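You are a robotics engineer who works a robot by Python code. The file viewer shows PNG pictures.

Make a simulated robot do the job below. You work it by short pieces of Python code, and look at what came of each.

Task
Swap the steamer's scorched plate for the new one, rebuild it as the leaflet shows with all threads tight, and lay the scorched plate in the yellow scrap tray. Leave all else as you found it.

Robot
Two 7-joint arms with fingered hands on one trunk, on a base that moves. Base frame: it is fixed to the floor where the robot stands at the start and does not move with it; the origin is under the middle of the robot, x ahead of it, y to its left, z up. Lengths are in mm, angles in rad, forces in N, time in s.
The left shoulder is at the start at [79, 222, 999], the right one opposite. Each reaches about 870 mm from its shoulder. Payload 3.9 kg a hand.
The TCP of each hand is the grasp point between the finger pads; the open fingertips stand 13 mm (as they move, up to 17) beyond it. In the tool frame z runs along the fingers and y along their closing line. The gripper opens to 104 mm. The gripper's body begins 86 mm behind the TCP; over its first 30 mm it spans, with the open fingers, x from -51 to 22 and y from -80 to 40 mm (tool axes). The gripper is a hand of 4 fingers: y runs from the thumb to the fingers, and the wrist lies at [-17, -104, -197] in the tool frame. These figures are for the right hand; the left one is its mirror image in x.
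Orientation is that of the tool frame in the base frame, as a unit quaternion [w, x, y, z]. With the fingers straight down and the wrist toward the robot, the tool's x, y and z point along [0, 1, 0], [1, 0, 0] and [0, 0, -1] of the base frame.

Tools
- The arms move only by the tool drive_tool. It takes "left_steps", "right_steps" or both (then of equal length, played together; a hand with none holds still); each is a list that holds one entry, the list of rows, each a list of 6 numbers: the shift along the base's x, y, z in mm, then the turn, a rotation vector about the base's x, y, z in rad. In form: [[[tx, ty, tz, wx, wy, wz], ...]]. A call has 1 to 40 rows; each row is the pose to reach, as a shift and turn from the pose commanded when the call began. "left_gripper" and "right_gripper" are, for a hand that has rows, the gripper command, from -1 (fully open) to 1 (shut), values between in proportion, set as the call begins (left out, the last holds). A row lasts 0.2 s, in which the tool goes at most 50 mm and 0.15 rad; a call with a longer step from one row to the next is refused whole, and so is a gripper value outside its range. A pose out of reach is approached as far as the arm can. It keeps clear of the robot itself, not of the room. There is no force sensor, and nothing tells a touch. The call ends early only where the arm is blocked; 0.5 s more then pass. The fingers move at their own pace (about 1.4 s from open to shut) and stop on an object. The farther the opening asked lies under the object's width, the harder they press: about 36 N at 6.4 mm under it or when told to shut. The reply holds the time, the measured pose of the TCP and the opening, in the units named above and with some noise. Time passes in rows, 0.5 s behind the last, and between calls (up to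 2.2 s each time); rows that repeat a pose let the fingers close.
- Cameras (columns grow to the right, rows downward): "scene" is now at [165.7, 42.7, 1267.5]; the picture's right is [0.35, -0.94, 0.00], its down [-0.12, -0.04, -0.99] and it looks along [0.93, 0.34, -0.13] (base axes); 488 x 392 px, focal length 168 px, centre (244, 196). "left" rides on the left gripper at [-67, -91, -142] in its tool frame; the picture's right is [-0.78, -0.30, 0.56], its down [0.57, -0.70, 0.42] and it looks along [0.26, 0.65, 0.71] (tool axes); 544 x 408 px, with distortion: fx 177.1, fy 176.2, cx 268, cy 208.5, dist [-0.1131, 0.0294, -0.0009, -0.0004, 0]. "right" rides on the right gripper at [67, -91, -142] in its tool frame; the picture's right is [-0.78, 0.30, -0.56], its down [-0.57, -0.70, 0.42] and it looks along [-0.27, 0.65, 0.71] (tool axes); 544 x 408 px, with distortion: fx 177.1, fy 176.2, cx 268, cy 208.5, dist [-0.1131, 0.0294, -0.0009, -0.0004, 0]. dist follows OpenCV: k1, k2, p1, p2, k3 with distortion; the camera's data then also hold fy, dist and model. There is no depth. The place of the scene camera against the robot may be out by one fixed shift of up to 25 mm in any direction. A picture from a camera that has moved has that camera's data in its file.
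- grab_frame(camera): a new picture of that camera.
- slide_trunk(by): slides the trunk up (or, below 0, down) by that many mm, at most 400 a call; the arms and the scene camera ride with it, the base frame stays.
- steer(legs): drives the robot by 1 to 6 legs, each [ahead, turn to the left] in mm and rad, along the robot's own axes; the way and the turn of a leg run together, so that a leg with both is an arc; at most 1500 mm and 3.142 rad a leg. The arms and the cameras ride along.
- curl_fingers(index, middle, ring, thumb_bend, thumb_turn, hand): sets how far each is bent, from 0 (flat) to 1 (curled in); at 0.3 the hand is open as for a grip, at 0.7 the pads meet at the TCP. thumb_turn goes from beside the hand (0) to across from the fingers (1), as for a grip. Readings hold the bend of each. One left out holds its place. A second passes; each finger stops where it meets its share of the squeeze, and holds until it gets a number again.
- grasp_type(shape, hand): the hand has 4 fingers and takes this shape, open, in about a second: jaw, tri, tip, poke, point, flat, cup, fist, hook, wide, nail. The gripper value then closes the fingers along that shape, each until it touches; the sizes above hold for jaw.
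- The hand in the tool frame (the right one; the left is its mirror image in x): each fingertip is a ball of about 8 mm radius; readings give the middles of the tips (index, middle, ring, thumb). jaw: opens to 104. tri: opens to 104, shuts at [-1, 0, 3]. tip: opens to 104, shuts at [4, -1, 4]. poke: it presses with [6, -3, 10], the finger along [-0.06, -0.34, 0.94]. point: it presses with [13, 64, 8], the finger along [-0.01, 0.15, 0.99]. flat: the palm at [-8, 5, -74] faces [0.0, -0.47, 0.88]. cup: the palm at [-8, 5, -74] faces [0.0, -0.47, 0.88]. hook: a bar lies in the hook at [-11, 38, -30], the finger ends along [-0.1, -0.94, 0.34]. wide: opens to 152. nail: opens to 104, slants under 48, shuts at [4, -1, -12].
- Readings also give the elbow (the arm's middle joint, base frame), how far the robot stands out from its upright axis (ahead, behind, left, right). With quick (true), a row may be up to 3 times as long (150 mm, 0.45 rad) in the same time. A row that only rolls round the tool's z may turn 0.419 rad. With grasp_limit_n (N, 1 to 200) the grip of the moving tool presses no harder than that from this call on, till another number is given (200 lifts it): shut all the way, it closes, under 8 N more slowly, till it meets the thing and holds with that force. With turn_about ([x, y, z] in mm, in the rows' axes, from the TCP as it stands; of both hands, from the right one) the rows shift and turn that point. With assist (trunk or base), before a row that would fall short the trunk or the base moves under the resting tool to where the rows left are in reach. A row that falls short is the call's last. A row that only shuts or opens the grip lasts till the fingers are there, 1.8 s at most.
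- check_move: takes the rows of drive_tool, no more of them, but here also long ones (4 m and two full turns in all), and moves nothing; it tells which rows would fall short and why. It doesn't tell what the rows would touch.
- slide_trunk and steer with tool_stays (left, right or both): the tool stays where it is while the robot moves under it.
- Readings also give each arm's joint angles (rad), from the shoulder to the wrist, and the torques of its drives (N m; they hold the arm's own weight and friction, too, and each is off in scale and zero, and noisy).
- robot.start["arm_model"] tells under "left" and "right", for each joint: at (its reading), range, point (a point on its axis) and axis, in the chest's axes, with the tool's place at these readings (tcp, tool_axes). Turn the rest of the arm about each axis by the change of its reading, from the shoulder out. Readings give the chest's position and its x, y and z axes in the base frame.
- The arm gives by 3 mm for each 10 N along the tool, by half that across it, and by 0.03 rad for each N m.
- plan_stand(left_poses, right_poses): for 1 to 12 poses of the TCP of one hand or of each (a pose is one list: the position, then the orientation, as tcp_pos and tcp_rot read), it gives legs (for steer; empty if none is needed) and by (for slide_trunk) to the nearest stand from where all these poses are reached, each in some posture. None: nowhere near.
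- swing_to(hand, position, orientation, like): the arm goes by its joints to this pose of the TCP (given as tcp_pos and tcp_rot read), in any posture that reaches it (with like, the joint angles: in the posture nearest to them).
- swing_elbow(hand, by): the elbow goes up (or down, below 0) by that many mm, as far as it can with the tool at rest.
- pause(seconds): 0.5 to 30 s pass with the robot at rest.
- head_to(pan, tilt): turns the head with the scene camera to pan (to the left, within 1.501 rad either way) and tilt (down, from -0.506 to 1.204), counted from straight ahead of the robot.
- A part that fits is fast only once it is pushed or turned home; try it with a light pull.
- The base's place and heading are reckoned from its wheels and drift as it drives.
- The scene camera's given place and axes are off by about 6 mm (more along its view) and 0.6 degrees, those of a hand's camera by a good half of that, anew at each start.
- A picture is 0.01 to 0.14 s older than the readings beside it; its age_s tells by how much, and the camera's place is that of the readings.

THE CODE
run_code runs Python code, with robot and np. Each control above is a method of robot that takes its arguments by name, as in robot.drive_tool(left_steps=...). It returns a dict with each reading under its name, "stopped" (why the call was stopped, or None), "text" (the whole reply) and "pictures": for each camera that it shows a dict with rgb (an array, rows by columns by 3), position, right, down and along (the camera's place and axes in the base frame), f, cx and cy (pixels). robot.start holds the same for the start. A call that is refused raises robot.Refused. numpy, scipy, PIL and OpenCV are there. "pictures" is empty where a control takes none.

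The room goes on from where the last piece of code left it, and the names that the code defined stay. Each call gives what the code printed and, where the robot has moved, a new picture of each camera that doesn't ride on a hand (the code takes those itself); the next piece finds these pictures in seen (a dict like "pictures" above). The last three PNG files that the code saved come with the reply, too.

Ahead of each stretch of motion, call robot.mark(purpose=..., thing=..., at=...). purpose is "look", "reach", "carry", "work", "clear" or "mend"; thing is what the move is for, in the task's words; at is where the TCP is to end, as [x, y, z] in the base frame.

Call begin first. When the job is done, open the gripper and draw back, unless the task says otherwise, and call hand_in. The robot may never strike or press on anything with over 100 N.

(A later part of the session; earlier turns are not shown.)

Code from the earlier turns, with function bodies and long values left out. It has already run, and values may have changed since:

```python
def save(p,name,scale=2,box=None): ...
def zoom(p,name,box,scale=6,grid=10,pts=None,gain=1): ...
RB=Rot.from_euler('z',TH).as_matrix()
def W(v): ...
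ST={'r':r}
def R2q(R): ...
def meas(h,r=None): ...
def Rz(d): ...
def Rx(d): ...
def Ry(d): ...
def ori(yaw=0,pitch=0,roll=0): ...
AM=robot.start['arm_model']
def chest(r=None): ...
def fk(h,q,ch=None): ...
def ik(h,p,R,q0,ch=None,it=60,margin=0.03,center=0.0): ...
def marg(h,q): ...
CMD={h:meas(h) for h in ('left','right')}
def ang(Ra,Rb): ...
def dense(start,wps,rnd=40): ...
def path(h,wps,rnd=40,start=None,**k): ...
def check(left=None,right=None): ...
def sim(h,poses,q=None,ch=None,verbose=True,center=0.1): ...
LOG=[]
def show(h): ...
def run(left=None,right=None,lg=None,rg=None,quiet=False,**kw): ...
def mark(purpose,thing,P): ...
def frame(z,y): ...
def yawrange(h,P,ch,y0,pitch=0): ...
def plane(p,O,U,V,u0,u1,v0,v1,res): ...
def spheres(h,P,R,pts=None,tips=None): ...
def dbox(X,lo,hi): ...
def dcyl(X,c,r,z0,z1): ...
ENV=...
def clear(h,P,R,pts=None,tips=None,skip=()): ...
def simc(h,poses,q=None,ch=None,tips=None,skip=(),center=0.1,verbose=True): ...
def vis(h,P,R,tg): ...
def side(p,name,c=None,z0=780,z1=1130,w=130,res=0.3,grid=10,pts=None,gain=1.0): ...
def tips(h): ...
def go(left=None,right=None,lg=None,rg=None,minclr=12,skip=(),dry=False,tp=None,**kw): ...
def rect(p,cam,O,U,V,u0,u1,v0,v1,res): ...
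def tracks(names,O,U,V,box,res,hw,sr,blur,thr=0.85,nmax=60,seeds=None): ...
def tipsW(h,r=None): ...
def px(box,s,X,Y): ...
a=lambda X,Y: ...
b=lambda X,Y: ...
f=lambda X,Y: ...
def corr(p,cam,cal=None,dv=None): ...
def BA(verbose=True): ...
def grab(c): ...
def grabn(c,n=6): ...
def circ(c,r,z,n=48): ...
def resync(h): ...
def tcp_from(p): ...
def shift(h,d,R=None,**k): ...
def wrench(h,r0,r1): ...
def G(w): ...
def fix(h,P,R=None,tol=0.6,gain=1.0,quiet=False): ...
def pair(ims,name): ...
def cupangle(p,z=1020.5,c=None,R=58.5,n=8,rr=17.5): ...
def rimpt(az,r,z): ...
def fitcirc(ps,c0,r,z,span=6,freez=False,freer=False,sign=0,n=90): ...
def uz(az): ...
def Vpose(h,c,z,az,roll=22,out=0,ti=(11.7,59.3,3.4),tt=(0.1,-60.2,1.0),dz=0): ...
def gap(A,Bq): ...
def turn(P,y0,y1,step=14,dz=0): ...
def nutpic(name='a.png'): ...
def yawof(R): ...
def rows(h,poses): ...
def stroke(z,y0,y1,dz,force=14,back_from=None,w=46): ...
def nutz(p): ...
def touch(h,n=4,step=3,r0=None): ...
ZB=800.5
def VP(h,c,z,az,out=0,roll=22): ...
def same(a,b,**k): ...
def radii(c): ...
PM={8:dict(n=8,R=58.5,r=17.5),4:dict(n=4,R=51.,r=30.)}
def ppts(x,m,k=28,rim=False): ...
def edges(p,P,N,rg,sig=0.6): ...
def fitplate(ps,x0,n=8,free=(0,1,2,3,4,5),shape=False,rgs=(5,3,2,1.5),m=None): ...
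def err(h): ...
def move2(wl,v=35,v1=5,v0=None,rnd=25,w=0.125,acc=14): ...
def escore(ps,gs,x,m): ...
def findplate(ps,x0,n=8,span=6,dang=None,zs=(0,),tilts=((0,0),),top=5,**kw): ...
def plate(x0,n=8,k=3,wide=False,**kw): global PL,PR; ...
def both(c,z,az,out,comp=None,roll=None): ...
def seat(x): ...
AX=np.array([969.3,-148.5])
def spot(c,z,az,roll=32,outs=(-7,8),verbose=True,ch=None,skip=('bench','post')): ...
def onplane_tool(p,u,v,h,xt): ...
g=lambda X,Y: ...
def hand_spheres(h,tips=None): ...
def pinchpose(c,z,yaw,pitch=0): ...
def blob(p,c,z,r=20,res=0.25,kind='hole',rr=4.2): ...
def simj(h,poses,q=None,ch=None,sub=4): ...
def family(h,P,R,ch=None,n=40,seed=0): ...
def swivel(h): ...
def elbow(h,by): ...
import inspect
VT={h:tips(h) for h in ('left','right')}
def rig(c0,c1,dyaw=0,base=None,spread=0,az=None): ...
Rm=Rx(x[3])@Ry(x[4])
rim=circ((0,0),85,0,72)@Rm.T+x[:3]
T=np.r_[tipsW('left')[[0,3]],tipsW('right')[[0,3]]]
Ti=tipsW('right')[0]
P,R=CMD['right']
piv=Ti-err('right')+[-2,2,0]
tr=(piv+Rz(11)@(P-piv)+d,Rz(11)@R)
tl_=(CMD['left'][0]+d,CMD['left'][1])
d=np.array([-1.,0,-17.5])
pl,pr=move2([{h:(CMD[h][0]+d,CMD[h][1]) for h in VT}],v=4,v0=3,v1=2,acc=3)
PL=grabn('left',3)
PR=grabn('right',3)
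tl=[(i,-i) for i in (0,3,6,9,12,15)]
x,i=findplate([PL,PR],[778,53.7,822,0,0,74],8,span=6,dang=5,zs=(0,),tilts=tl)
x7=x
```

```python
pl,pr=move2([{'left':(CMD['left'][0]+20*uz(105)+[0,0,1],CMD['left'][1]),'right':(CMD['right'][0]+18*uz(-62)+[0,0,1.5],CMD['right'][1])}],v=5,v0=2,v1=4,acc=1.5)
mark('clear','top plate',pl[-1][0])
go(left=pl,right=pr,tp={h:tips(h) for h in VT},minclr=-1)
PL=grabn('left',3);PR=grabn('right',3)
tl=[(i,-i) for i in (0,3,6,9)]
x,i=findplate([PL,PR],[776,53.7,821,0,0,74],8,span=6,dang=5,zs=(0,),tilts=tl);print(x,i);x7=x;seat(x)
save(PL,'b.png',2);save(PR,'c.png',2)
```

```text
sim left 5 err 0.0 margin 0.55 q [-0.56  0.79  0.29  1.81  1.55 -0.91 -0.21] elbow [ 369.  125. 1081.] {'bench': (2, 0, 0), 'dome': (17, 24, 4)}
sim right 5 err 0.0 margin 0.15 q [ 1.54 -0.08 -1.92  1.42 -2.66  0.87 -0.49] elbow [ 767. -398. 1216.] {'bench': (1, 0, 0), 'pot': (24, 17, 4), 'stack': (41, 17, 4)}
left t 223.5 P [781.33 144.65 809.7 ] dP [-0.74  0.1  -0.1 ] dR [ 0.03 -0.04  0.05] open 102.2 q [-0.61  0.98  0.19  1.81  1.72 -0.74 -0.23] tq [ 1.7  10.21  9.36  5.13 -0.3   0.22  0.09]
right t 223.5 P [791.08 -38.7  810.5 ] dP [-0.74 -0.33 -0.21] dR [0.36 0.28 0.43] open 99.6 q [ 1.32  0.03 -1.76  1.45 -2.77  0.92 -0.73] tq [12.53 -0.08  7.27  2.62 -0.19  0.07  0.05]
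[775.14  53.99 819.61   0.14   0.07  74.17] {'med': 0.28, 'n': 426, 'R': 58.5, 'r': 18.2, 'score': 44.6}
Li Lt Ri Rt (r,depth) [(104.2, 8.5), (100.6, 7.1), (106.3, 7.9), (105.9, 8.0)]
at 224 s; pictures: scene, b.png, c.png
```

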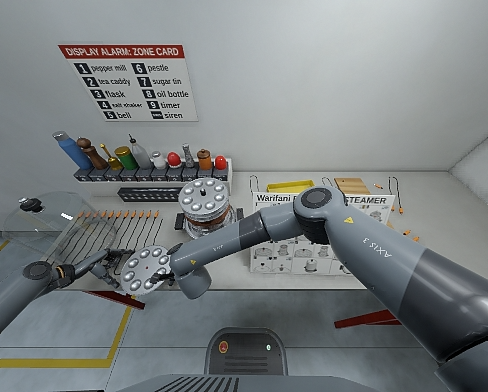

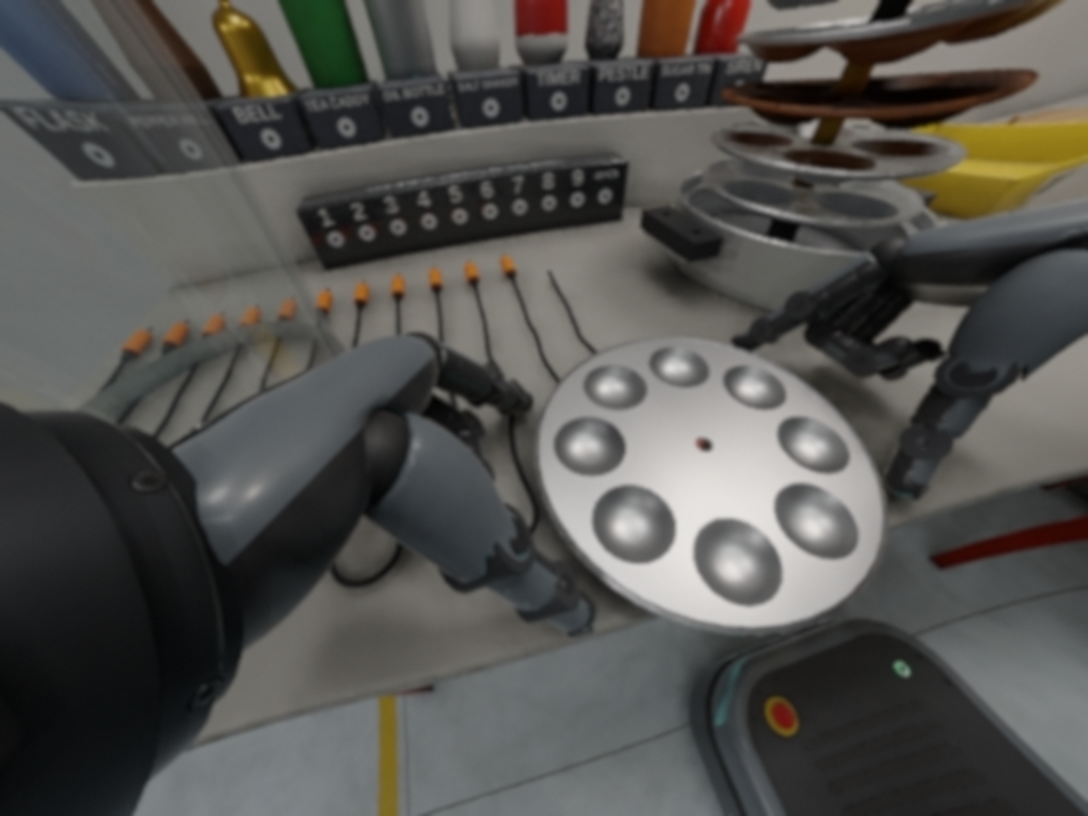

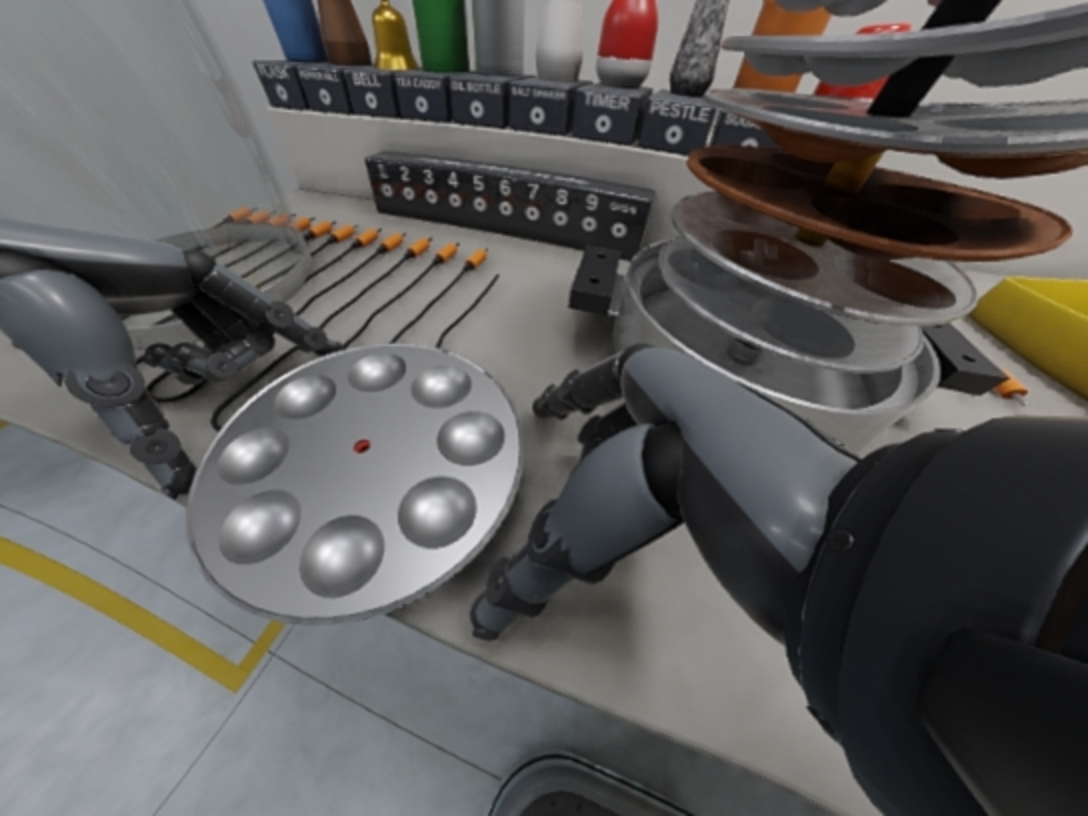

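```python
PA=x7.copy()
for h in ('left','right'):
    print(h,AM[h]['rg'].round(2).tolist())
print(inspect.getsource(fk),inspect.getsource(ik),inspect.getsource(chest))
print(robot.start['arm_model']['right'])
def rimR(az,T,up=True):
    "hand at azimuth az of the plate, fingers pointing at its middle, T degrees from straight down; thumb on top if up"
    z=-uz(az)*np.sin(np.radians(T))+np.array([0,0,-1.])*np.cos(np.radians(T))
    y=uz(az)*np.cos(np.radians(T))+np.array([0,0,-1.])*np.sin(np.radians(T))
    return frame(z,y if up else -y)
for h in ('right','left'):
  for up in (True,False):
    for name,c,z,azs in (('post',AX,995,(141,186,210,231)),('B',(762,-190),810,(150,180,210)),('A',(775,54),818,(150,180,210))):
        for az in azs:
            P=np.r_[c[:2],z]+76*uz(az);F=family(h,P,rimR(az,95,up),n=16)
            print(h,up,name,az,len(F),[(round(s),round(marg(h,q),2)) for s,q,el in F][::3])
```

```text
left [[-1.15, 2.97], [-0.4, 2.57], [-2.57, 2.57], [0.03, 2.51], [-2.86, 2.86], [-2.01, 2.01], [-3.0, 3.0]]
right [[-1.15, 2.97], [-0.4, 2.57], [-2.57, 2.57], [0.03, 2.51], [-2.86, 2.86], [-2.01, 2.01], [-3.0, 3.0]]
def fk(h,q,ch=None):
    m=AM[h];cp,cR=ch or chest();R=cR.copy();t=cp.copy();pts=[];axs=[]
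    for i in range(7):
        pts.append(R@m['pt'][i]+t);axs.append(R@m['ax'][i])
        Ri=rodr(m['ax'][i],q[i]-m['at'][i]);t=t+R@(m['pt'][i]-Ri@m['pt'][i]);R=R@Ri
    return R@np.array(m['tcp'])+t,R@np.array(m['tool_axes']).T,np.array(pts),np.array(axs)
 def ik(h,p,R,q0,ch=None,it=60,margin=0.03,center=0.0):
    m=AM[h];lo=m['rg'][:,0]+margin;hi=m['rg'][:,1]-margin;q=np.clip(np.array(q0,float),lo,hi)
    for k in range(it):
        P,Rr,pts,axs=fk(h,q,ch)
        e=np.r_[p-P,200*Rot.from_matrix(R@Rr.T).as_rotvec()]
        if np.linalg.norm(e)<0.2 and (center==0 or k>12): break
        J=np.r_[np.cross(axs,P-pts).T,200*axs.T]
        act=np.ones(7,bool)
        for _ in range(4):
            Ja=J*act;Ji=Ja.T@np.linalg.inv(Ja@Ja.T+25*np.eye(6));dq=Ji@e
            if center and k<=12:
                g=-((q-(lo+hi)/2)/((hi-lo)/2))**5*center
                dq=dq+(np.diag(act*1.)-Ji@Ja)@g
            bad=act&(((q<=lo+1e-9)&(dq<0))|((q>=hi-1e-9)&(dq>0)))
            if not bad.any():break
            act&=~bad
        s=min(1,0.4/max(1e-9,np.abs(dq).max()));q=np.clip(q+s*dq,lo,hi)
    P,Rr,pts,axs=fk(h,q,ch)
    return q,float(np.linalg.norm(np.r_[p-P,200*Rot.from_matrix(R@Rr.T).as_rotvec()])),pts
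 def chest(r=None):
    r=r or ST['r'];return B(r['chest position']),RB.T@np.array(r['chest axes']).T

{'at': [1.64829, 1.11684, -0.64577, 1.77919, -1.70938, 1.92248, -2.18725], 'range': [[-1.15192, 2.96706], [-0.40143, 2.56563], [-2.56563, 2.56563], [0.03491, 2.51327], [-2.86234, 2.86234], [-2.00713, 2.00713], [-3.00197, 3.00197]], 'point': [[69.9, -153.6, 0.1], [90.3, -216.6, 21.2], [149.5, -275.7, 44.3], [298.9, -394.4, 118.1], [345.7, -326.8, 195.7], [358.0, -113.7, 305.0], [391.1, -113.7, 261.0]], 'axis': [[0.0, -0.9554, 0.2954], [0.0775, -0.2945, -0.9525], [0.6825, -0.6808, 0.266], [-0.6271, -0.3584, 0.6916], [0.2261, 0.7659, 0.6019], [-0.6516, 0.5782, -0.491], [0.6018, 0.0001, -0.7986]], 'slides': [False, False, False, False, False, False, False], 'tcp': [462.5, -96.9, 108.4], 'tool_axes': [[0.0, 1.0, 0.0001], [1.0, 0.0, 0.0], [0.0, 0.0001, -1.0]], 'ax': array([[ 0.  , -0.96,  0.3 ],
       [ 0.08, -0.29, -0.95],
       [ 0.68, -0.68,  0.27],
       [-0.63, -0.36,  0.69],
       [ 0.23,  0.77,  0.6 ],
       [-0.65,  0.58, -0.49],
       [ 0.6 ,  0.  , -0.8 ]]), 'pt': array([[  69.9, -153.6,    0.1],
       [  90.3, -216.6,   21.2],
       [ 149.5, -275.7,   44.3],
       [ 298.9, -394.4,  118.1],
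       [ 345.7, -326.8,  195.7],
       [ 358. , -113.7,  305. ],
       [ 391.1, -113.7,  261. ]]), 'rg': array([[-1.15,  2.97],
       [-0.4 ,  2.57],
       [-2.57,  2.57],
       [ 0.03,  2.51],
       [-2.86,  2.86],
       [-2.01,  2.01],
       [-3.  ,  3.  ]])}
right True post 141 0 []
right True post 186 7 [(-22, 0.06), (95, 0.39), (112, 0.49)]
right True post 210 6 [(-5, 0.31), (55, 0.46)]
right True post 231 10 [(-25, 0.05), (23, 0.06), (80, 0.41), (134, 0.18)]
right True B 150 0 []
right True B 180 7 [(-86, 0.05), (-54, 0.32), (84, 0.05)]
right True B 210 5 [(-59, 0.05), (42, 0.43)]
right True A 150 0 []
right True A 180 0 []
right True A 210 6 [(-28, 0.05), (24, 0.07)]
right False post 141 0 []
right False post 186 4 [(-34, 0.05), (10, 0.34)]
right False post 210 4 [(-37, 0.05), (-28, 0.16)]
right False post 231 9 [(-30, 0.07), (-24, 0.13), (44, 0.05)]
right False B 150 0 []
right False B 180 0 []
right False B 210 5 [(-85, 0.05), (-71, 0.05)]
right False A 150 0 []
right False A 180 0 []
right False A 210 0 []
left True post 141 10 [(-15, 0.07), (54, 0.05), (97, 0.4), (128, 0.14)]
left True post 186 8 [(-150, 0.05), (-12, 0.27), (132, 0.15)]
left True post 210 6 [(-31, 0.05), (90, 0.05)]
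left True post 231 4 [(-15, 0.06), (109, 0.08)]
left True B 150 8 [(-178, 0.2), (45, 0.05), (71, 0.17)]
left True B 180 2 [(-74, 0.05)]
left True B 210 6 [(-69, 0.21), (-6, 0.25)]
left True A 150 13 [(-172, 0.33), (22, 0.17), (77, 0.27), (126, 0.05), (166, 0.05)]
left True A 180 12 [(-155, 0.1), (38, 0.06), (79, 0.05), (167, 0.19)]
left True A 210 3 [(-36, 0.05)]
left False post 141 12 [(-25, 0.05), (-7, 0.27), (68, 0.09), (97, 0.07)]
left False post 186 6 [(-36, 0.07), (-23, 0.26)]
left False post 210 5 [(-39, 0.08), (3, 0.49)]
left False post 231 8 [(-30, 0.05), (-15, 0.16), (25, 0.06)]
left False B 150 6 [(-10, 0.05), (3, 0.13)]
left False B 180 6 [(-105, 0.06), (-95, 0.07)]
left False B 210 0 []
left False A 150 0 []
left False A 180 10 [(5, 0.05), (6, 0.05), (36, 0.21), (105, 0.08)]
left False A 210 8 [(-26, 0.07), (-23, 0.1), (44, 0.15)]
at 224 s; pictures: none, as the robot has not moved
```

```python
cp,cR=chest();print(cp)
def fam(h,P,R,ch=None,n=40,mm=0.12):
    F=family(h,P,R,ch,n=n);out=[];last=None
    for s,q,el in F:
        if marg(h,q)<mm: continue
        if any(np.abs(q-o[1]).max()<0.35 for o in out): continue
        out.append((s,q,el))
    return out
for da in (0,-130):
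  ch=(cp+[da,0,0],cR)
  for name,c,z,azs in (('post',AX,995,(186,210)),('B',(762,-190),810,(186,210)),('A',(775,54),818,(200,220))):
    for az in azs:
        P=np.r_[c[:2],z]+76*uz(az);print(da,name,az)
        for s,q,el in fam('right',P,rimR(az,95),ch): print('    ',round(s),q.round(2),el.round(),round(marg('right',q),2))
```

```text
[ 418.37 -301.56 1253.6 ]
0 post 186
     -4 [ 0.02 -0.19 -0.9   1.92  2.37  1.28  0.67] [ 512. -446.  975.] 0.21
     15 [ 0.32 -0.05 -1.24  1.67 -0.67 -1.46 -1.92] [ 587. -475.  984.] 0.35
     76 [ 1.19  0.19 -1.73  1.83  0.11 -1.68 -1.16] [ 769. -494. 1143.] 0.33
     99 [ 1.49  0.15 -1.58  1.73 -2.72  1.6   1.91] [ 789. -458. 1227.] 0.14
     112 [ 1.7   0.12 -1.99  1.9   0.52 -1.52 -0.73] [ 788. -436. 1275.] 0.49
0 post 210
     -5 [-0.08 -0.01 -0.98  1.98 -0.48 -1.   -2.7 ] [ 481. -497.  965.] 0.31
     29 [ 0.34  0.34 -1.2   2.02 -0.35 -1.13 -2.18] [ 603. -589.  993.] 0.49
     55 [ 0.72  0.52 -1.45  2.05 -0.23 -1.19 -1.78] [ 695. -620. 1064.] 0.46
     84 [ 1.2   0.58 -1.81  2.08 -0.1  -1.2  -1.33] [ 771. -604. 1177.] 0.43
0 B 186
     -65 [-0.87 -0.08 -1.03  1.81  1.51  0.65  1.22] [ 283. -451. 1052.] 0.28
     -62 [-0.82 -0.09 -0.96  1.44 -2.04 -0.69 -1.37] [ 295. -452. 1041.] 0.31
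     -42 [-0.57  0.04 -1.18  1.43 -1.66 -0.94 -1.46] [ 340. -497. 1002.] 0.44
     -29 [-0.4   0.13 -1.26  1.82  1.87  1.1   1.28] [ 378. -529.  983.] 0.53
     9 [ 0.13  0.14 -1.79  1.47 -0.9  -1.53 -1.28] [ 522. -537.  965.] 0.47
     39 [ 0.54  0.04 -2.11  1.54 -0.44 -1.78 -0.99] [ 626. -500.  996.] 0.23
0 B 210
     -47 [-0.73  0.23 -0.91  1.72 -1.67 -0.29 -1.72] [ 297. -548. 1030.] 0.42
     -33 [-0.58  0.37 -0.93  2.06  2.35  0.48  0.68] [ 332. -594. 1015.] 0.46
     11 [ 0.11  0.56 -1.49  2.07  2.34  1.06  1.29] [ 526. -653.  995.] 0.44
     16 [ 0.21  0.53 -1.78  1.76 -1.01 -1.12 -1.41] [ 547. -643.  994.] 0.75
     41 [ 0.61  0.41 -2.13  1.79 -0.74 -1.39 -1.16] [ 652. -603. 1023.] 0.44
0 A 200
0 A 220
     -33 [-0.4  -0.26 -1.04  1.45  2.28  0.49  0.49] [ 404. -421.  995.] 0.14
     -23 [-0.25 -0.24 -1.27  1.1  -1.33 -0.59 -1.87] [ 434. -426.  985.] 0.16
     8 [ 0.1  -0.13 -1.34  1.44  2.43  0.86  0.97] [ 523. -457.  973.] 0.27
     25 [ 0.35 -0.15 -1.77  1.16 -0.73 -0.98 -1.54] [ 575. -447.  986.] 0.25
     55 [ 0.72 -0.22 -2.05  1.22 -0.39 -1.14 -1.26] [ 649. -420. 1030.] 0.18
-130 post 186
     6 [ 0.38 -0.24 -0.6   1.56  2.57  1.16  0.66] [ 478. -430. 1004.] 0.16
     33 [ 0.68 -0.01 -1.13  1.4  -0.36 -1.3  -1.83] [ 549. -474. 1033.] 0.39
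     90 [ 1.35  0.23 -1.74  1.54  0.27 -1.32 -1.18] [ 657. -491. 1191.] 0.63
     103 [ 1.47  0.21 -1.54  1.4  -2.71  1.27  1.71] [ 663. -473. 1229.] 0.15
-130 post 210
     47 [ 0.67  0.37 -1.13  1.71 -0.06 -0.93 -2.11] [ 561. -582. 1046.] 0.77
     85 [ 1.17  0.57 -1.63  1.74  0.02 -0.87 -1.5 ] [ 640. -601. 1172.] 0.77
     124 [ 1.71  0.47 -2.17  1.73  0.02 -0.77 -0.84] [ 667. -536. 1306.] 0.39
     133 [ 1.79  0.42 -1.94  1.65 -2.73  0.74  1.95] [ 664. -510. 1330.] 0.13
-130 B 186
     -50 [-0.64 -0.28 -0.78  1.72  1.89  0.54  0.84] [ 226. -415. 1016.] 0.12
     -33 [-0.41 -0.15 -0.94  1.34 -1.53 -0.75 -1.66] [ 266. -454.  986.] 0.25
     -13 [-0.21  0.02 -1.01  1.72  2.13  0.97  1.1 ] [ 314. -505.  967.] 0.42
     35 [ 0.44  0.16 -1.71  1.44 -0.62 -1.42 -1.26] [ 483. -535.  989.] 0.56
     69 [ 0.89  0.08 -2.08  1.52 -0.16 -1.58 -0.89] [ 579. -494. 1057.] 0.43
-130 B 210
     -20 [-0.42  0.1  -0.89  1.64 -0.93 -0.38 -2.33] [ 253. -526.  982.] 0.51
     4 [-0.16  0.33 -1.1   1.65 -0.96 -0.57 -1.93] [ 322. -593.  973.] 0.73
     77 [ 0.91  0.44 -2.11  1.72 -0.54 -1.17 -1.01] [ 593. -594. 1084.] 0.46
-130 A 200
-130 A 220
     6 [ 0.23 -0.25 -1.27  0.95 -0.89 -0.59 -1.85] [ 425. -423.  989.] 0.15
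     49 [ 0.69 -0.15 -1.74  1.03 -0.48 -0.8  -1.43] [ 525. -436. 1028.] 0.25
at 224 s; pictures: none, as the robot has not moved
```

```python
def pose7(P,R): return [float(x) for x in np.r_[W(P),R2q(RB@R)]]
def rp(c,z,az,T=95,r=76): return np.r_[c[:2],z]+r*uz(az),rimR(az,T)
def stand(l=None,r=None):
    kw={}
    if l:kw['left_poses']=[pose7(*p) for p in l]
    if r:kw['right_poses']=[pose7(*p) for p in r]
    o=robot.plan_stand(**kw);return o['text'][:300]
for nm,ps in (('post',[rp(AX,995,186),rp(AX,920,210),rp(AX,1050,186)]),('B186',[rp((772,-190),810,186),rp((772,-190),810,186,r=110)]),('B200',[rp((772,-190),810,200),rp((772,-190),810,200,r=110)]),('B high',[rp((750,-190),900,186),rp((750,-190),1040,186)]),('A200',[rp((775,54),818,200)]),('A220',[rp((775,54),818,220,T=80)]),('new',[rp((820,-880),816,150,T=65),rp((820,-880),900,150,T=98)]),('new135',[rp((820,-880),816,135,T=65)]),('new225',[rp((820,-880),816,225,T=65),rp((820,-880),900,225,T=98)]),('tray290',[rp((1098,-542),820,290,T=60)])):
    print(nm,stand(r=ps))
for nm,ps in (('post',[rp(AX,920,141)]),('tray',[rp((1098,-542),820,120,T=60)]),('A',[rp((775,54),818,165)])):
    print('L',nm,stand(l=ps))
```

```text
post legs: []
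by: 0.0
B186 legs: []
by: 0.0
B200 legs: []
by: 0.0
B high legs: []
by: 100.0
A200 legs: [[0.0, -1.571], [-150.0, 0.0], [0.0, 1.571]]
by: 0.0
A220 legs: []
by: -100.0
new legs: []
by: 0.0
new135 legs: []
by: 0.0
new225 legs: [[0.0, -1.571], [150.0, 0.0], [0.0, 1.571]]
by: 0.0
tray290 legs: [[0.0, -0.321], [237.2, 0.0], [0.0, 0.321]]
by: 0.0
L post legs: []
by: 0.0
L tray legs: [[0.0, -0.785], [106.1, 0.0], [0.0, 0.785]]
by: -100.0
L A legs: []
by: 0.0
at 224 s; pictures: scene
```

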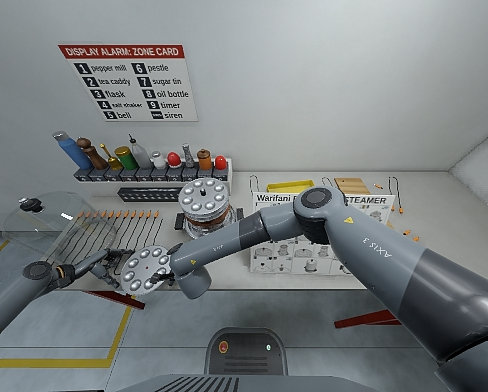

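```python
TOW={'A':(PA[:2].copy(),820.)}
ENV['pileA']=lambda X:dcyl(X,TOW['A'][0],86,ZB,TOW['A'][1])
ENV['post']=lambda X:dcyl(X,AX,4,ZB,1031)
def rp(c,z,az,T=95,r=76,hd=None): return np.r_[c[:2],z]+r*uz(az),rimR(az if hd is None else hd,T)
def jsim(h,q0,q1,n=20,tp=None,skip=()):
    best={};Ps=[]
    for f in np.linspace(0,1,n):
        q=q0+(q1-q0)*f;P,R,pts,_=fk(h,q);Ps.append(P)
        for k,(d,i) in clear(h,P,R,pts,tp,skip).items():
            if k not in best or d<best[k][0]:best[k]=(d,i,round(f,2))
    return np.array(Ps),{k:v for k,v in best.items() if v[0]<110}
P,R=CMD['right']
for S in ((750,-150,960),(730,-220,980),(700,-260,1000),(700,-200,1040)):
    ps=path('right',[(P+[-4,-8,50],None),(np.array(S,float),None)])
    Q,w=simj('right',ps);q0=Q[-1];print(S,q0.round(2),w,fk('right',q0)[2][5].round(),check(right=ps)[:200])
    E=rp(AX,990,186,80,76,198);E=(E[0]+75*uz(198),E[1])
    for s,q1,el in fam('right',*E):
        if q1[5]<0:
            Ps,b=jsim('right',q0,q1);print('   ',round(s),q1.round(2),el.round(),b,Ps[::5].round().tolist())
```

```text
(750, -150, 960) [ 1.56  0.5  -1.63  2.18 -2.59  1.17 -0.68] 0.11175895550014503 [ 658. -274. 1121.] every row is in reach
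right fingertips at the last pose, as now bent (base frame): [[789.0, 213.0, 962.0], [758.0, 145.0, 992.0], [764.0, 125.0, 990.0], [691.0, 147.0, 962.0]]
    1 [ 0.05 -0.02 -1.24  2.01 -0.55 -1.56 -2.33] [ 512. -490.  966.] {'bench': (102, 12, np.float64(0.11)), 'leaflet': (108, 43, np.float64(0.32)), 'leafback': (108, 43, np.float64(0.32)), 'pot': (91, 6, np.float64(1.0)), 'stack': (28, 0, np.float64(0.95)), 'post': (95, 0, np.float64(0.89))} [[750.0, -150.0, 960.0], [487.0, -74.0, 1046.0], [559.0, -45.0, 1273.0], [803.0, -106.0, 1211.0]]
    45 [ 0.71  0.28 -1.49  2.13 -0.04 -1.72 -1.7 ] [ 692. -552. 1041.] {'bench': (101, 12, np.float64(0.11)), 'leaflet': (109, 43, np.float64(0.58)), 'leafback': (109, 43, np.float64(0.58)), 'pot': (91, 6, np.float64(1.0)), 'stack': (37, 0, np.float64(0.95))} [[750.0, -150.0, 960.0], [509.0, -95.0, 1039.0], [576.0, -44.0, 1234.0], [795.0, -79.0, 1169.0]]
    73 [ 1.15  0.36 -1.69  2.19  0.27 -1.64 -1.3 ] [ 771. -545. 1146.] {'bench': (98, 12, np.float64(0.11)), 'pot': (91, 6, np.float64(1.0)), 'stack': (50, 0, np.float64(0.95))} [[750.0, -150.0, 960.0], [517.0, -111.0, 1025.0], [565.0, -40.0, 1194.0], [771.0, -56.0, 1136.0]]
    101 [ 1.6   0.34 -1.89  2.23  0.5  -1.45 -0.95] [ 799. -503. 1267.] {'bench': (96, 12, np.float64(0.11)), 'pot': (91, 6, np.float64(1.0)), 'stack': (63, 0, np.float64(1.0))} [[750.0, -150.0, 960.0], [523.0, -130.0, 1006.0], [540.0, -46.0, 1142.0], [732.0, -40.0, 1095.0]]
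(730, -220, 980) [ 1.6   0.74 -1.68  2.45 -2.62  1.17 -0.63] 0.11095734366532028 [ 638. -344. 1141.] every row is in reach
right fingertips at the last pose, as now bent (base frame): [[800.0, 141.0, 982.0], [769.0, 73.0, 1012.0], [775.0, 53.0, 1010.0], [702.0, 75.0, 982.0]]
    1 [ 0.05 -0.02 -1.24  2.01 -0.55 -1.56 -2.33] [ 512. -490.  966.] {'leaflet': (82, 13, np.float64(0.0)), 'leafback': (93, 16, np.float64(0.0)), 'pot': (91, 6, np.float64(1.0)), 'stack': (29, 0, np.float64(0.95)), 'post': (97, 0, np.float64(0.89))} [[730.0, -220.0, 980.0], [475.0, -132.0, 1052.0], [544.0, -79.0, 1276.0], [796.0, -118.0, 1217.0]]
    45 [ 0.71  0.28 -1.49  2.13 -0.04 -1.72 -1.7 ] [ 692. -552. 1041.] {'leaflet': (82, 13, np.float64(0.0)), 'leafback': (93, 16, np.float64(0.0)), 'pot': (91, 6, np.float64(1.0)), 'stack': (38, 0, np.float64(0.95))} [[730.0, -220.0, 980.0], [496.0, -151.0, 1049.0], [564.0, -77.0, 1240.0], [791.0, -92.0, 1174.0]]
    73 [ 1.15  0.36 -1.69  2.19  0.27 -1.64 -1.3 ] [ 771. -545. 1146.] {'leaflet': (82, 13, np.float64(0.0)), 'leafback': (93, 16, np.float64(0.0)), 'pot': (91, 6, np.float64(1.0)), 'stack': (50, 0, np.float64(0.95))} [[730.0, -220.0, 980.0], [504.0, -167.0, 1037.0], [557.0, -74.0, 1202.0], [768.0, -70.0, 1140.0]]
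    101 [ 1.6   0.34 -1.89  2.23  0.5  -1.45 -0.95] [ 799. -503. 1267.] {'leaflet': (82, 13, np.float64(0.0)), 'leafback': (93, 16, np.float64(0.0)), 'pot': (91, 6, np.float64(1.0)), 'stack': (63, 0, np.float64(1.0))} [[730.0, -220.0, 980.0], [511.0, -185.0, 1020.0], [534.0, -79.0, 1152.0], [730.0, -55.0, 1099.0]]
(700, -260, 1000) [ 2.63  0.16 -2.05  2.5  -2.43  0.82  0.38] 59.31495629779806 [ 616. -369. 1157.] right hand would fall short: row 9, 10 (row 9: joint 4 at its end (1 is at the shoulder); short by 14.0 mm and 0.0 rad; the last pose is in reach with the trunk moved by 100.0 mm; with assist the robo
    1 [ 0.05 -0.02 -1.24  2.01 -0.55 -1.56 -2.33] [ 512. -490.  966.] {'bench': (103, 12, np.float64(0.05)), 'leaflet': (66, 12, np.float64(0.0)), 'leafback': (66, 12, np.float64(0.0)), 'pot': (91, 6, np.float64(1.0)), 'stack': (33, 0, np.float64(0.95))} [[714.0, -281.0, 977.0], [368.0, -236.0, 989.0], [381.0, -96.0, 1297.0], [736.0, -80.0, 1287.0]]
    45 [ 0.71  0.28 -1.49  2.13 -0.04 -1.72 -1.7 ] [ 692. -552. 1041.] {'bench': (108, 6, np.float64(0.11)), 'leaflet': (66, 12, np.float64(0.0)), 'leafback': (66, 12, np.float64(0.0)), 'pot': (91, 6, np.float64(1.0)), 'stack': (46, 0, np.float64(0.95))} [[714.0, -281.0, 977.0], [422.0, -242.0, 978.0], [428.0, -76.0, 1215.0], [728.0, -52.0, 1207.0]]
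    73 [ 1.15  0.36 -1.69  2.19  0.27 -1.64 -1.3 ] [ 771. -545. 1146.] {'bench': (105, 6, np.float64(0.11)), 'leaflet': (66, 12, np.float64(0.0)), 'leafback': (66, 12, np.float64(0.0)), 'pot': (91, 6, np.float64(1.0)), 'stack': (58, 0, np.float64(0.95))} [[714.0, -281.0, 977.0], [462.0, -255.0, 964.0], [451.0, -78.0, 1145.0], [715.0, -43.0, 1148.0]]
    101 [ 1.6   0.34 -1.89  2.23  0.5  -1.45 -0.95] [ 799. -503. 1267.] {'bench': (105, 6, np.float64(0.11)), 'leaflet': (66, 12, np.float64(0.0)), 'leafback': (66, 12, np.float64(0.0)), 'pot': (91, 6, np.float64(1.0)), 'stack': (63, 0, np.float64(1.0))} [[714.0, -281.0, 977.0], [506.0, -276.0, 948.0], [475.0, -102.0, 1069.0], [698.0, -48.0, 1087.0]]
(700, -200, 1040) [ 1.66  0.7  -1.47  2.49 -2.39  1.3  -0.66] 0.17927077460917595 [ 608. -324. 1201.] every row is in reach
right fingertips at the last pose, as now bent (base frame): [[765.0, 147.0, 1042.0], [733.0, 79.0, 1072.0], [740.0, 58.0, 1070.0], [666.0, 81.0, 1042.0]]
    1 [ 0.05 -0.02 -1.24  2.01 -0.55 -1.56 -2.33] [ 512. -490.  966.] {'pot': (91, 6, np.float64(1.0)), 'stack': (25, 0, np.float64(0.95)), 'post': (92, 0, np.float64(0.89))} [[700.0, -200.0, 1040.0], [466.0, -127.0, 1109.0], [553.0, -84.0, 1317.0], [808.0, -120.0, 1231.0]]
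    45 [ 0.71  0.28 -1.49  2.13 -0.04 -1.72 -1.7 ] [ 692. -552. 1041.] {'pot': (91, 6, np.float64(1.0)), 'stack': (37, 0, np.float64(0.95))} [[700.0, -200.0, 1040.0], [477.0, -145.0, 1102.0], [558.0, -75.0, 1282.0], [793.0, -86.0, 1191.0]]
    73 [ 1.15  0.36 -1.69  2.19  0.27 -1.64 -1.3 ] [ 771. -545. 1146.] {'pot': (91, 6, np.float64(1.0)), 'stack': (52, 0, np.float64(0.95))} [[700.0, -200.0, 1040.0], [481.0, -160.0, 1087.0], [541.0, -69.0, 1241.0], [763.0, -61.0, 1156.0]]
    101 [ 1.6   0.34 -1.89  2.23  0.5  -1.45 -0.95] [ 799. -503. 1267.] {'pot': (91, 6, np.float64(1.0)), 'stack': (63, 0, np.float64(1.0))} [[700.0, -200.0, 1040.0], [483.0, -178.0, 1066.0], [510.0, -73.0, 1187.0], [718.0, -45.0, 1112.0]]
at 224 s; pictures: scene
```

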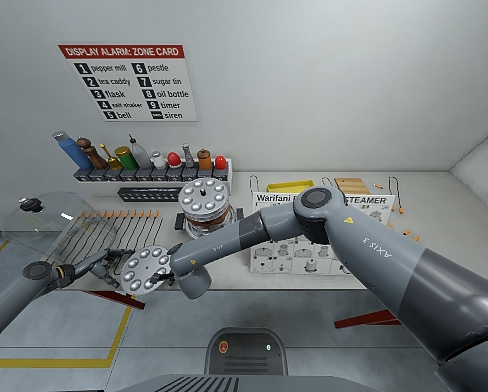

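```python
PIN3=np.array([1.,0,0])
Pl,Rl=CMD['left'];Pr,Rr=CMD['right']
Dl=dense(CMD['left'],[(Pl+[-6,2,70],None,30),(np.array((860,50,1020.)),ori(-40,0,10),70),(np.r_[AX,1062]-ori(-90)@PIN3,ori(-90))],50)
Dr=dense(CMD['right'],[(Pr+[-3,-6,60],None,30),(np.array((760,-170,1120.)),None)],50)
pl,pr=same(Dl,Dr,v0=10,v1=10)
for h,p in (('left',pl),('right',pr)):
    Q,w=simj(h,p);print(h,w,Q[-1].round(2))
print([gap(spheres('left',*a,tips=VT['left']),spheres('right',*b,tips=VT['right'])) for a,b in zip(pl,pr)])
go(left=pl,right=pr,tp=VT,minclr=1,dry=True,skip=('bench',))
```

```text
left 0.19465494356552973 [ 0.84  1.04 -0.58  1.81  1.8  -1.4  -0.76]
right 0.0519438155279525 [ 1.76  0.81 -1.32  2.29 -2.08  1.16 -0.94]
[np.float64(144.0), np.float64(148.0), np.float64(144.0), np.float64(132.0), np.float64(122.0), np.float64(115.0), np.float64(110.0), np.float64(107.0), np.float64(103.0), np.float64(98.0), np.float64(92.0), np.float64(86.0), np.float64(82.0), np.float64(83.0), np.float64(88.0), np.float64(97.0), np.float64(108.0), np.float64(115.0), np.float64(117.0)]
sim left 19 err 0.0 margin 0.17 q [ 0.84  1.03 -0.57  1.81  1.79 -1.41 -0.76] elbow [ 688.  132. 1187.] {'dome': (17, 24, 0), 'stack': (26, 0, 12), 'post': (21, 0, 15), 'pileA': (11, 18, 0)}
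sim right 19 err 0.0 margin 0.15 q [ 2.    0.82 -1.5   2.29 -2.02  1.01 -0.82] elbow [ 748. -595. 1424.] {'pot': (28, 17, 0), 'stack': (41, 17, 0), 'pileA': (11, 18, 0)}
dry ok
at 224 s; pictures: scene
```

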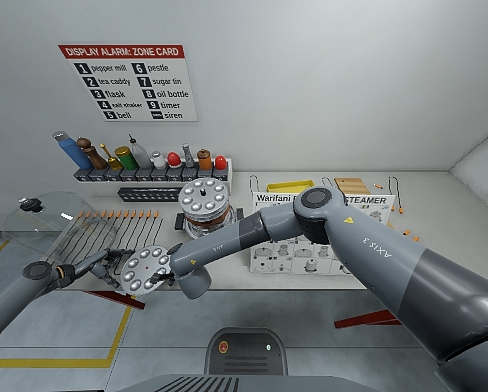

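```python
mark('reach','black spacer',pl[-1][0])
go(left=pl,right=pr,tp=VT,minclr=1,skip=('bench',))
r=robot.grasp_type(shape='tri',hand='left');ST['r']=r;print(tips('left'),r['left_opening'],r['left_bend'])
PL=grabn('left',4);PR=grabn('right',4);save(PL,'b.png',2);save(PR,'c.png',2)
x,i=findplate([PL],[AX[0],AX[1],996,0,0,28],8,span=3);print(x,i)
```

```text
sim left 19 err 0.0 margin 0.17 q [ 0.84  1.03 -0.57  1.81  1.79 -1.41 -0.76] elbow [ 688.  132. 1187.] {'dome': (17, 24, 0), 'stack': (26, 0, 12), 'post': (21, 0, 15), 'pileA': (11, 18, 0)}
sim right 19 err 0.0 margin 0.15 q [ 2.    0.82 -1.5   2.29 -2.02  1.01 -0.82] elbow [ 748. -595. 1424.] {'pot': (28, 17, 0), 'stack': (41, 17, 0), 'pileA': (11, 18, 0)}
left t 227.9 P [ 966.97 -148.63 1062.1 ] dP [-1.33 -0.13  0.1 ] dR [-0.07 -0.34  0.07] open 102.2 q [ 0.83  1.04 -0.57  1.82  1.8  -1.4  -0.76] tq [15.73  6.45 10.67  3.19 -0.38  0.28  0.1 ]
right t 227.9 P [ 758.41 -170.15 1119.9 ] dP [-1.59 -0.15 -0.1 ] dR [0.22 0.09 0.27] open 99.6 q [ 1.77  0.81 -1.32  2.29 -2.07  1.15 -0.94] tq [11.58  3.07  7.03 -1.54 -0.21 -0.2   0.03]
[[ 11.7  55.    4.2]
 [-11.   54.1   3.9]
 [-29.4  -7.5 -54.2]
 [  0.4 -59.2   1.4]] 101.2 [0.32, 0.34, 0.95, 0.3, 0.97]
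[ 971.37 -147.89  996.24   -0.21   -0.     30.21] {'med': 0.27, 'n': 188, 'R': 58.5, 'r': 18.2, 'score': 20.5}
at 229 s; pictures: scene, b.png, c.png
```

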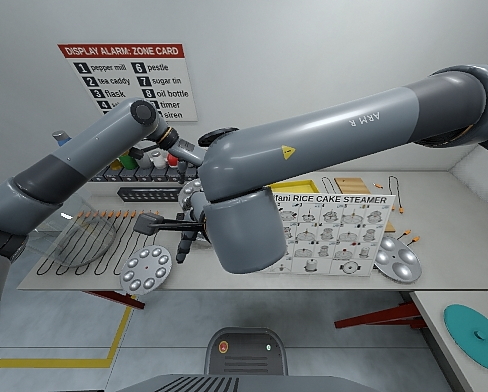

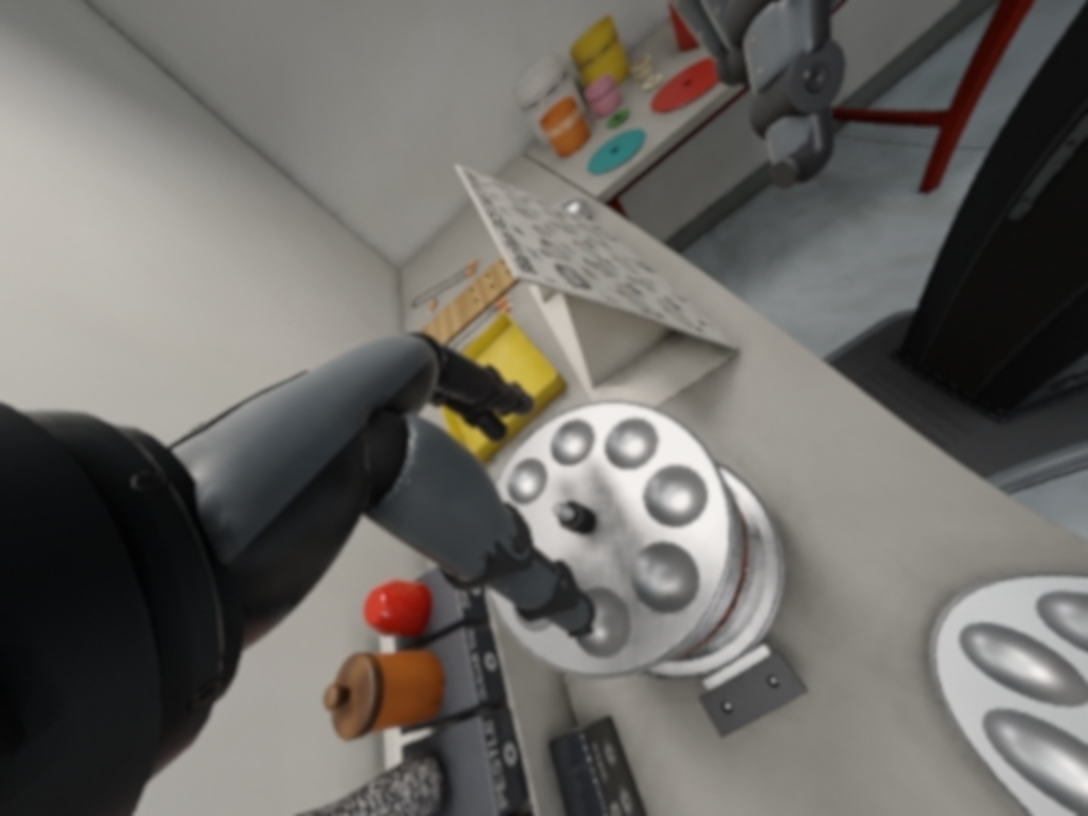

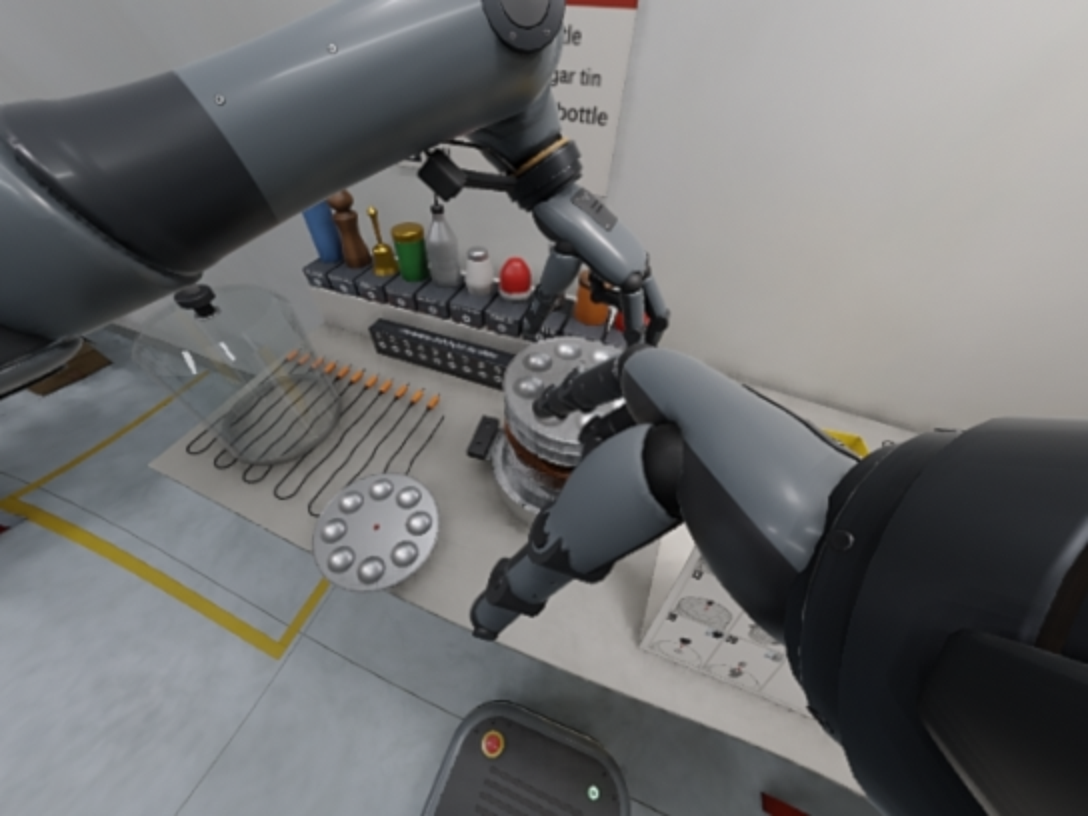

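```python
c=np.array([970.3,-148.3]);e=err('left')
pl=path('left',[(np.r_[c,1011.5]-ori(-90)@PIN3-e*[1,1,0],ori(-90))],v=12,v1=4,v0=6)
go(left=pl,lg=G(40),minclr=2,skip=('post',),grasp_limit_n=8)
print(tips('left'),tipsW('left'))
PL=grabn('left',4)
zoom(PL,'b.png',(240,180,340,290),9,pts=np.r_[circ(c,8.5,1015.7,20),circ(c,8.5,996,20),circ(c,3.85,1030,10),tipsW('left')[[0,1,3]]],gain=1.3)
```

```text
sim left 5 err 0.0 margin 0.62 q [ 0.82  1.04 -0.68  1.78  1.78 -1.3  -0.83] elbow [ 683.  132. 1181.] {'stack': (3, 0, 4)}
left t 230.3 P [ 972.68 -149.38 1012.  ] dP [ 2.22 -1.29  0.5 ] dR [-0.27 -0.17  0.18] open 41.6 q [ 0.78  1.   -0.63  1.78  1.74 -1.33 -0.82] tq [16.2   6.35 10.23  3.6  -0.15  0.12  0.12]
[[  8.7  28.3   4.1]
 [-11.1  27.9   3.5]
 [-29.4  -7.5 -54.2]
 [ -0.9 -30.9   2.9]] [[ 964.08 -177.73 1008.01]
 [ 983.88 -177.26 1008.67]
 [1001.88 -141.53 1066.25]
 [ 973.48 -118.49 1008.96]]
at 230 s; pictures: scene, b.png
```

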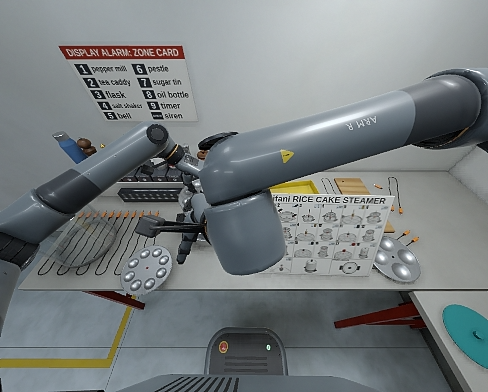

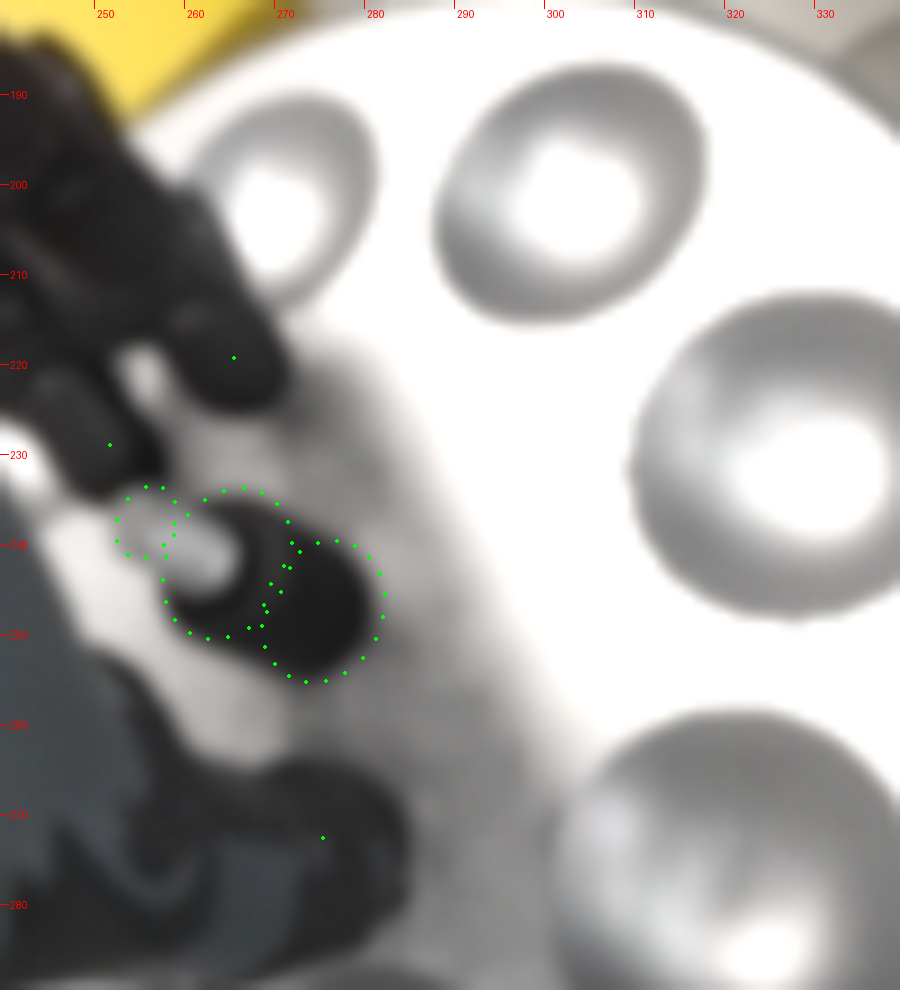

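```python
P,R=CMD['left'];P2=P+[-3.3,0.3,-0.5]
r=run(left=[(P2,R)],lg=G(40),quiet=True);print(err('left'),meas('left')[0])
r=run(lg=1,grasp_limit_n=8);print(tips('left'),tipsW('left')[[0,1,3]])
PL=grabn('left',4)
zoom(PL,'b.png',(240,200,310,280),9,pts=np.r_[circ(c,8.5,1015.7,20),circ(c,8.5,996,20),circ(c,3.85,1030,10),tipsW('left')[[0,1,3]]],gain=1.8)
```

```text
[ 2.35 -0.36  0.8 ] [ 969.5  -148.14 1011.8 ]
left t 231.7 P [ 969.33 -148.28 1012.  ] dP [ 2.18 -0.5   1.  ] dR [-0.27 -0.17  0.18] open 24.7 q [ 0.77  1.01 -0.63  1.79  1.74 -1.33 -0.82] tq [14.83  6.17  9.72  2.9  -0.4   0.02  0.07]
[[  8.6  20.2   4.2]
 [-12.   20.    3.6]
 [-29.4  -7.5 -54.2]
 [ -0.  -21.9   2.6]] [[ 960.8  -168.53 1007.87]
 [ 981.4  -168.26 1008.53]
 [ 969.26 -126.4  1009.3 ]]
at 232 s; pictures: scene, b.png
```

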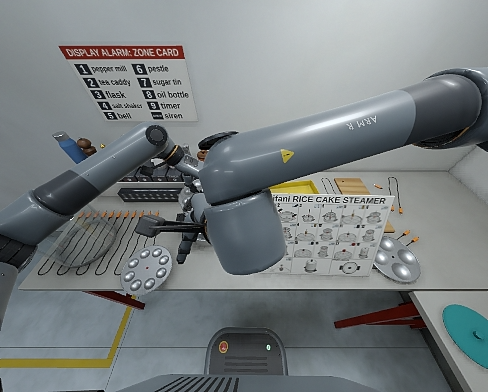

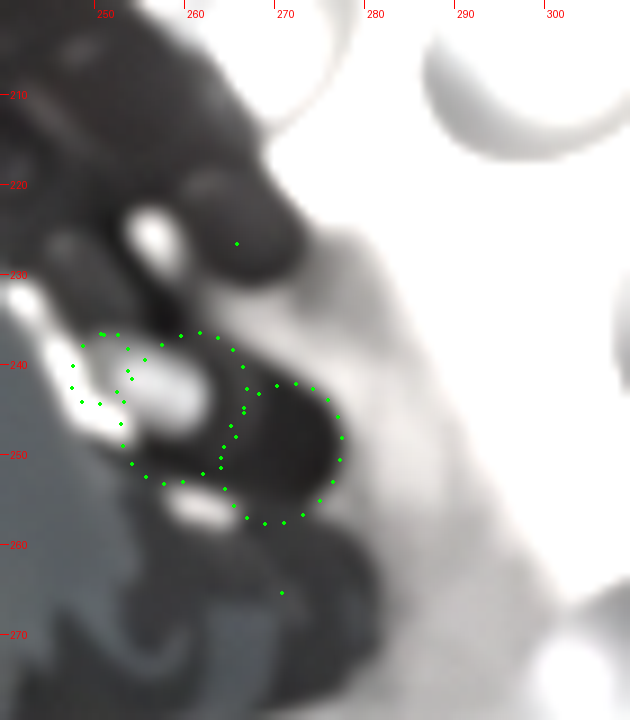

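```python
o=robot.grab_frame(camera='left');print([k for k in o.keys()]);print(o['text'][:600])
PL=grabn('left',4)
zoom(PL,'b.png',(240,200,310,280),9,pts=np.r_[circ(c,8.5,1015.7,20),circ(c,8.5,996,20),circ(c,3.85,1030,10),tipsW('left')[[0,1,3]]],gain=1.8)
print([(r['clock'],r['left_opening']) for r in LOG[-4:]])
```

```text
['stopped', 'text', 'taken', 'pictures']
taken
[(227.9, 102.2), (230.3, 41.6), (231.0, 38.7), (231.7, 24.7)]
at 232 s; pictures: b.png
```

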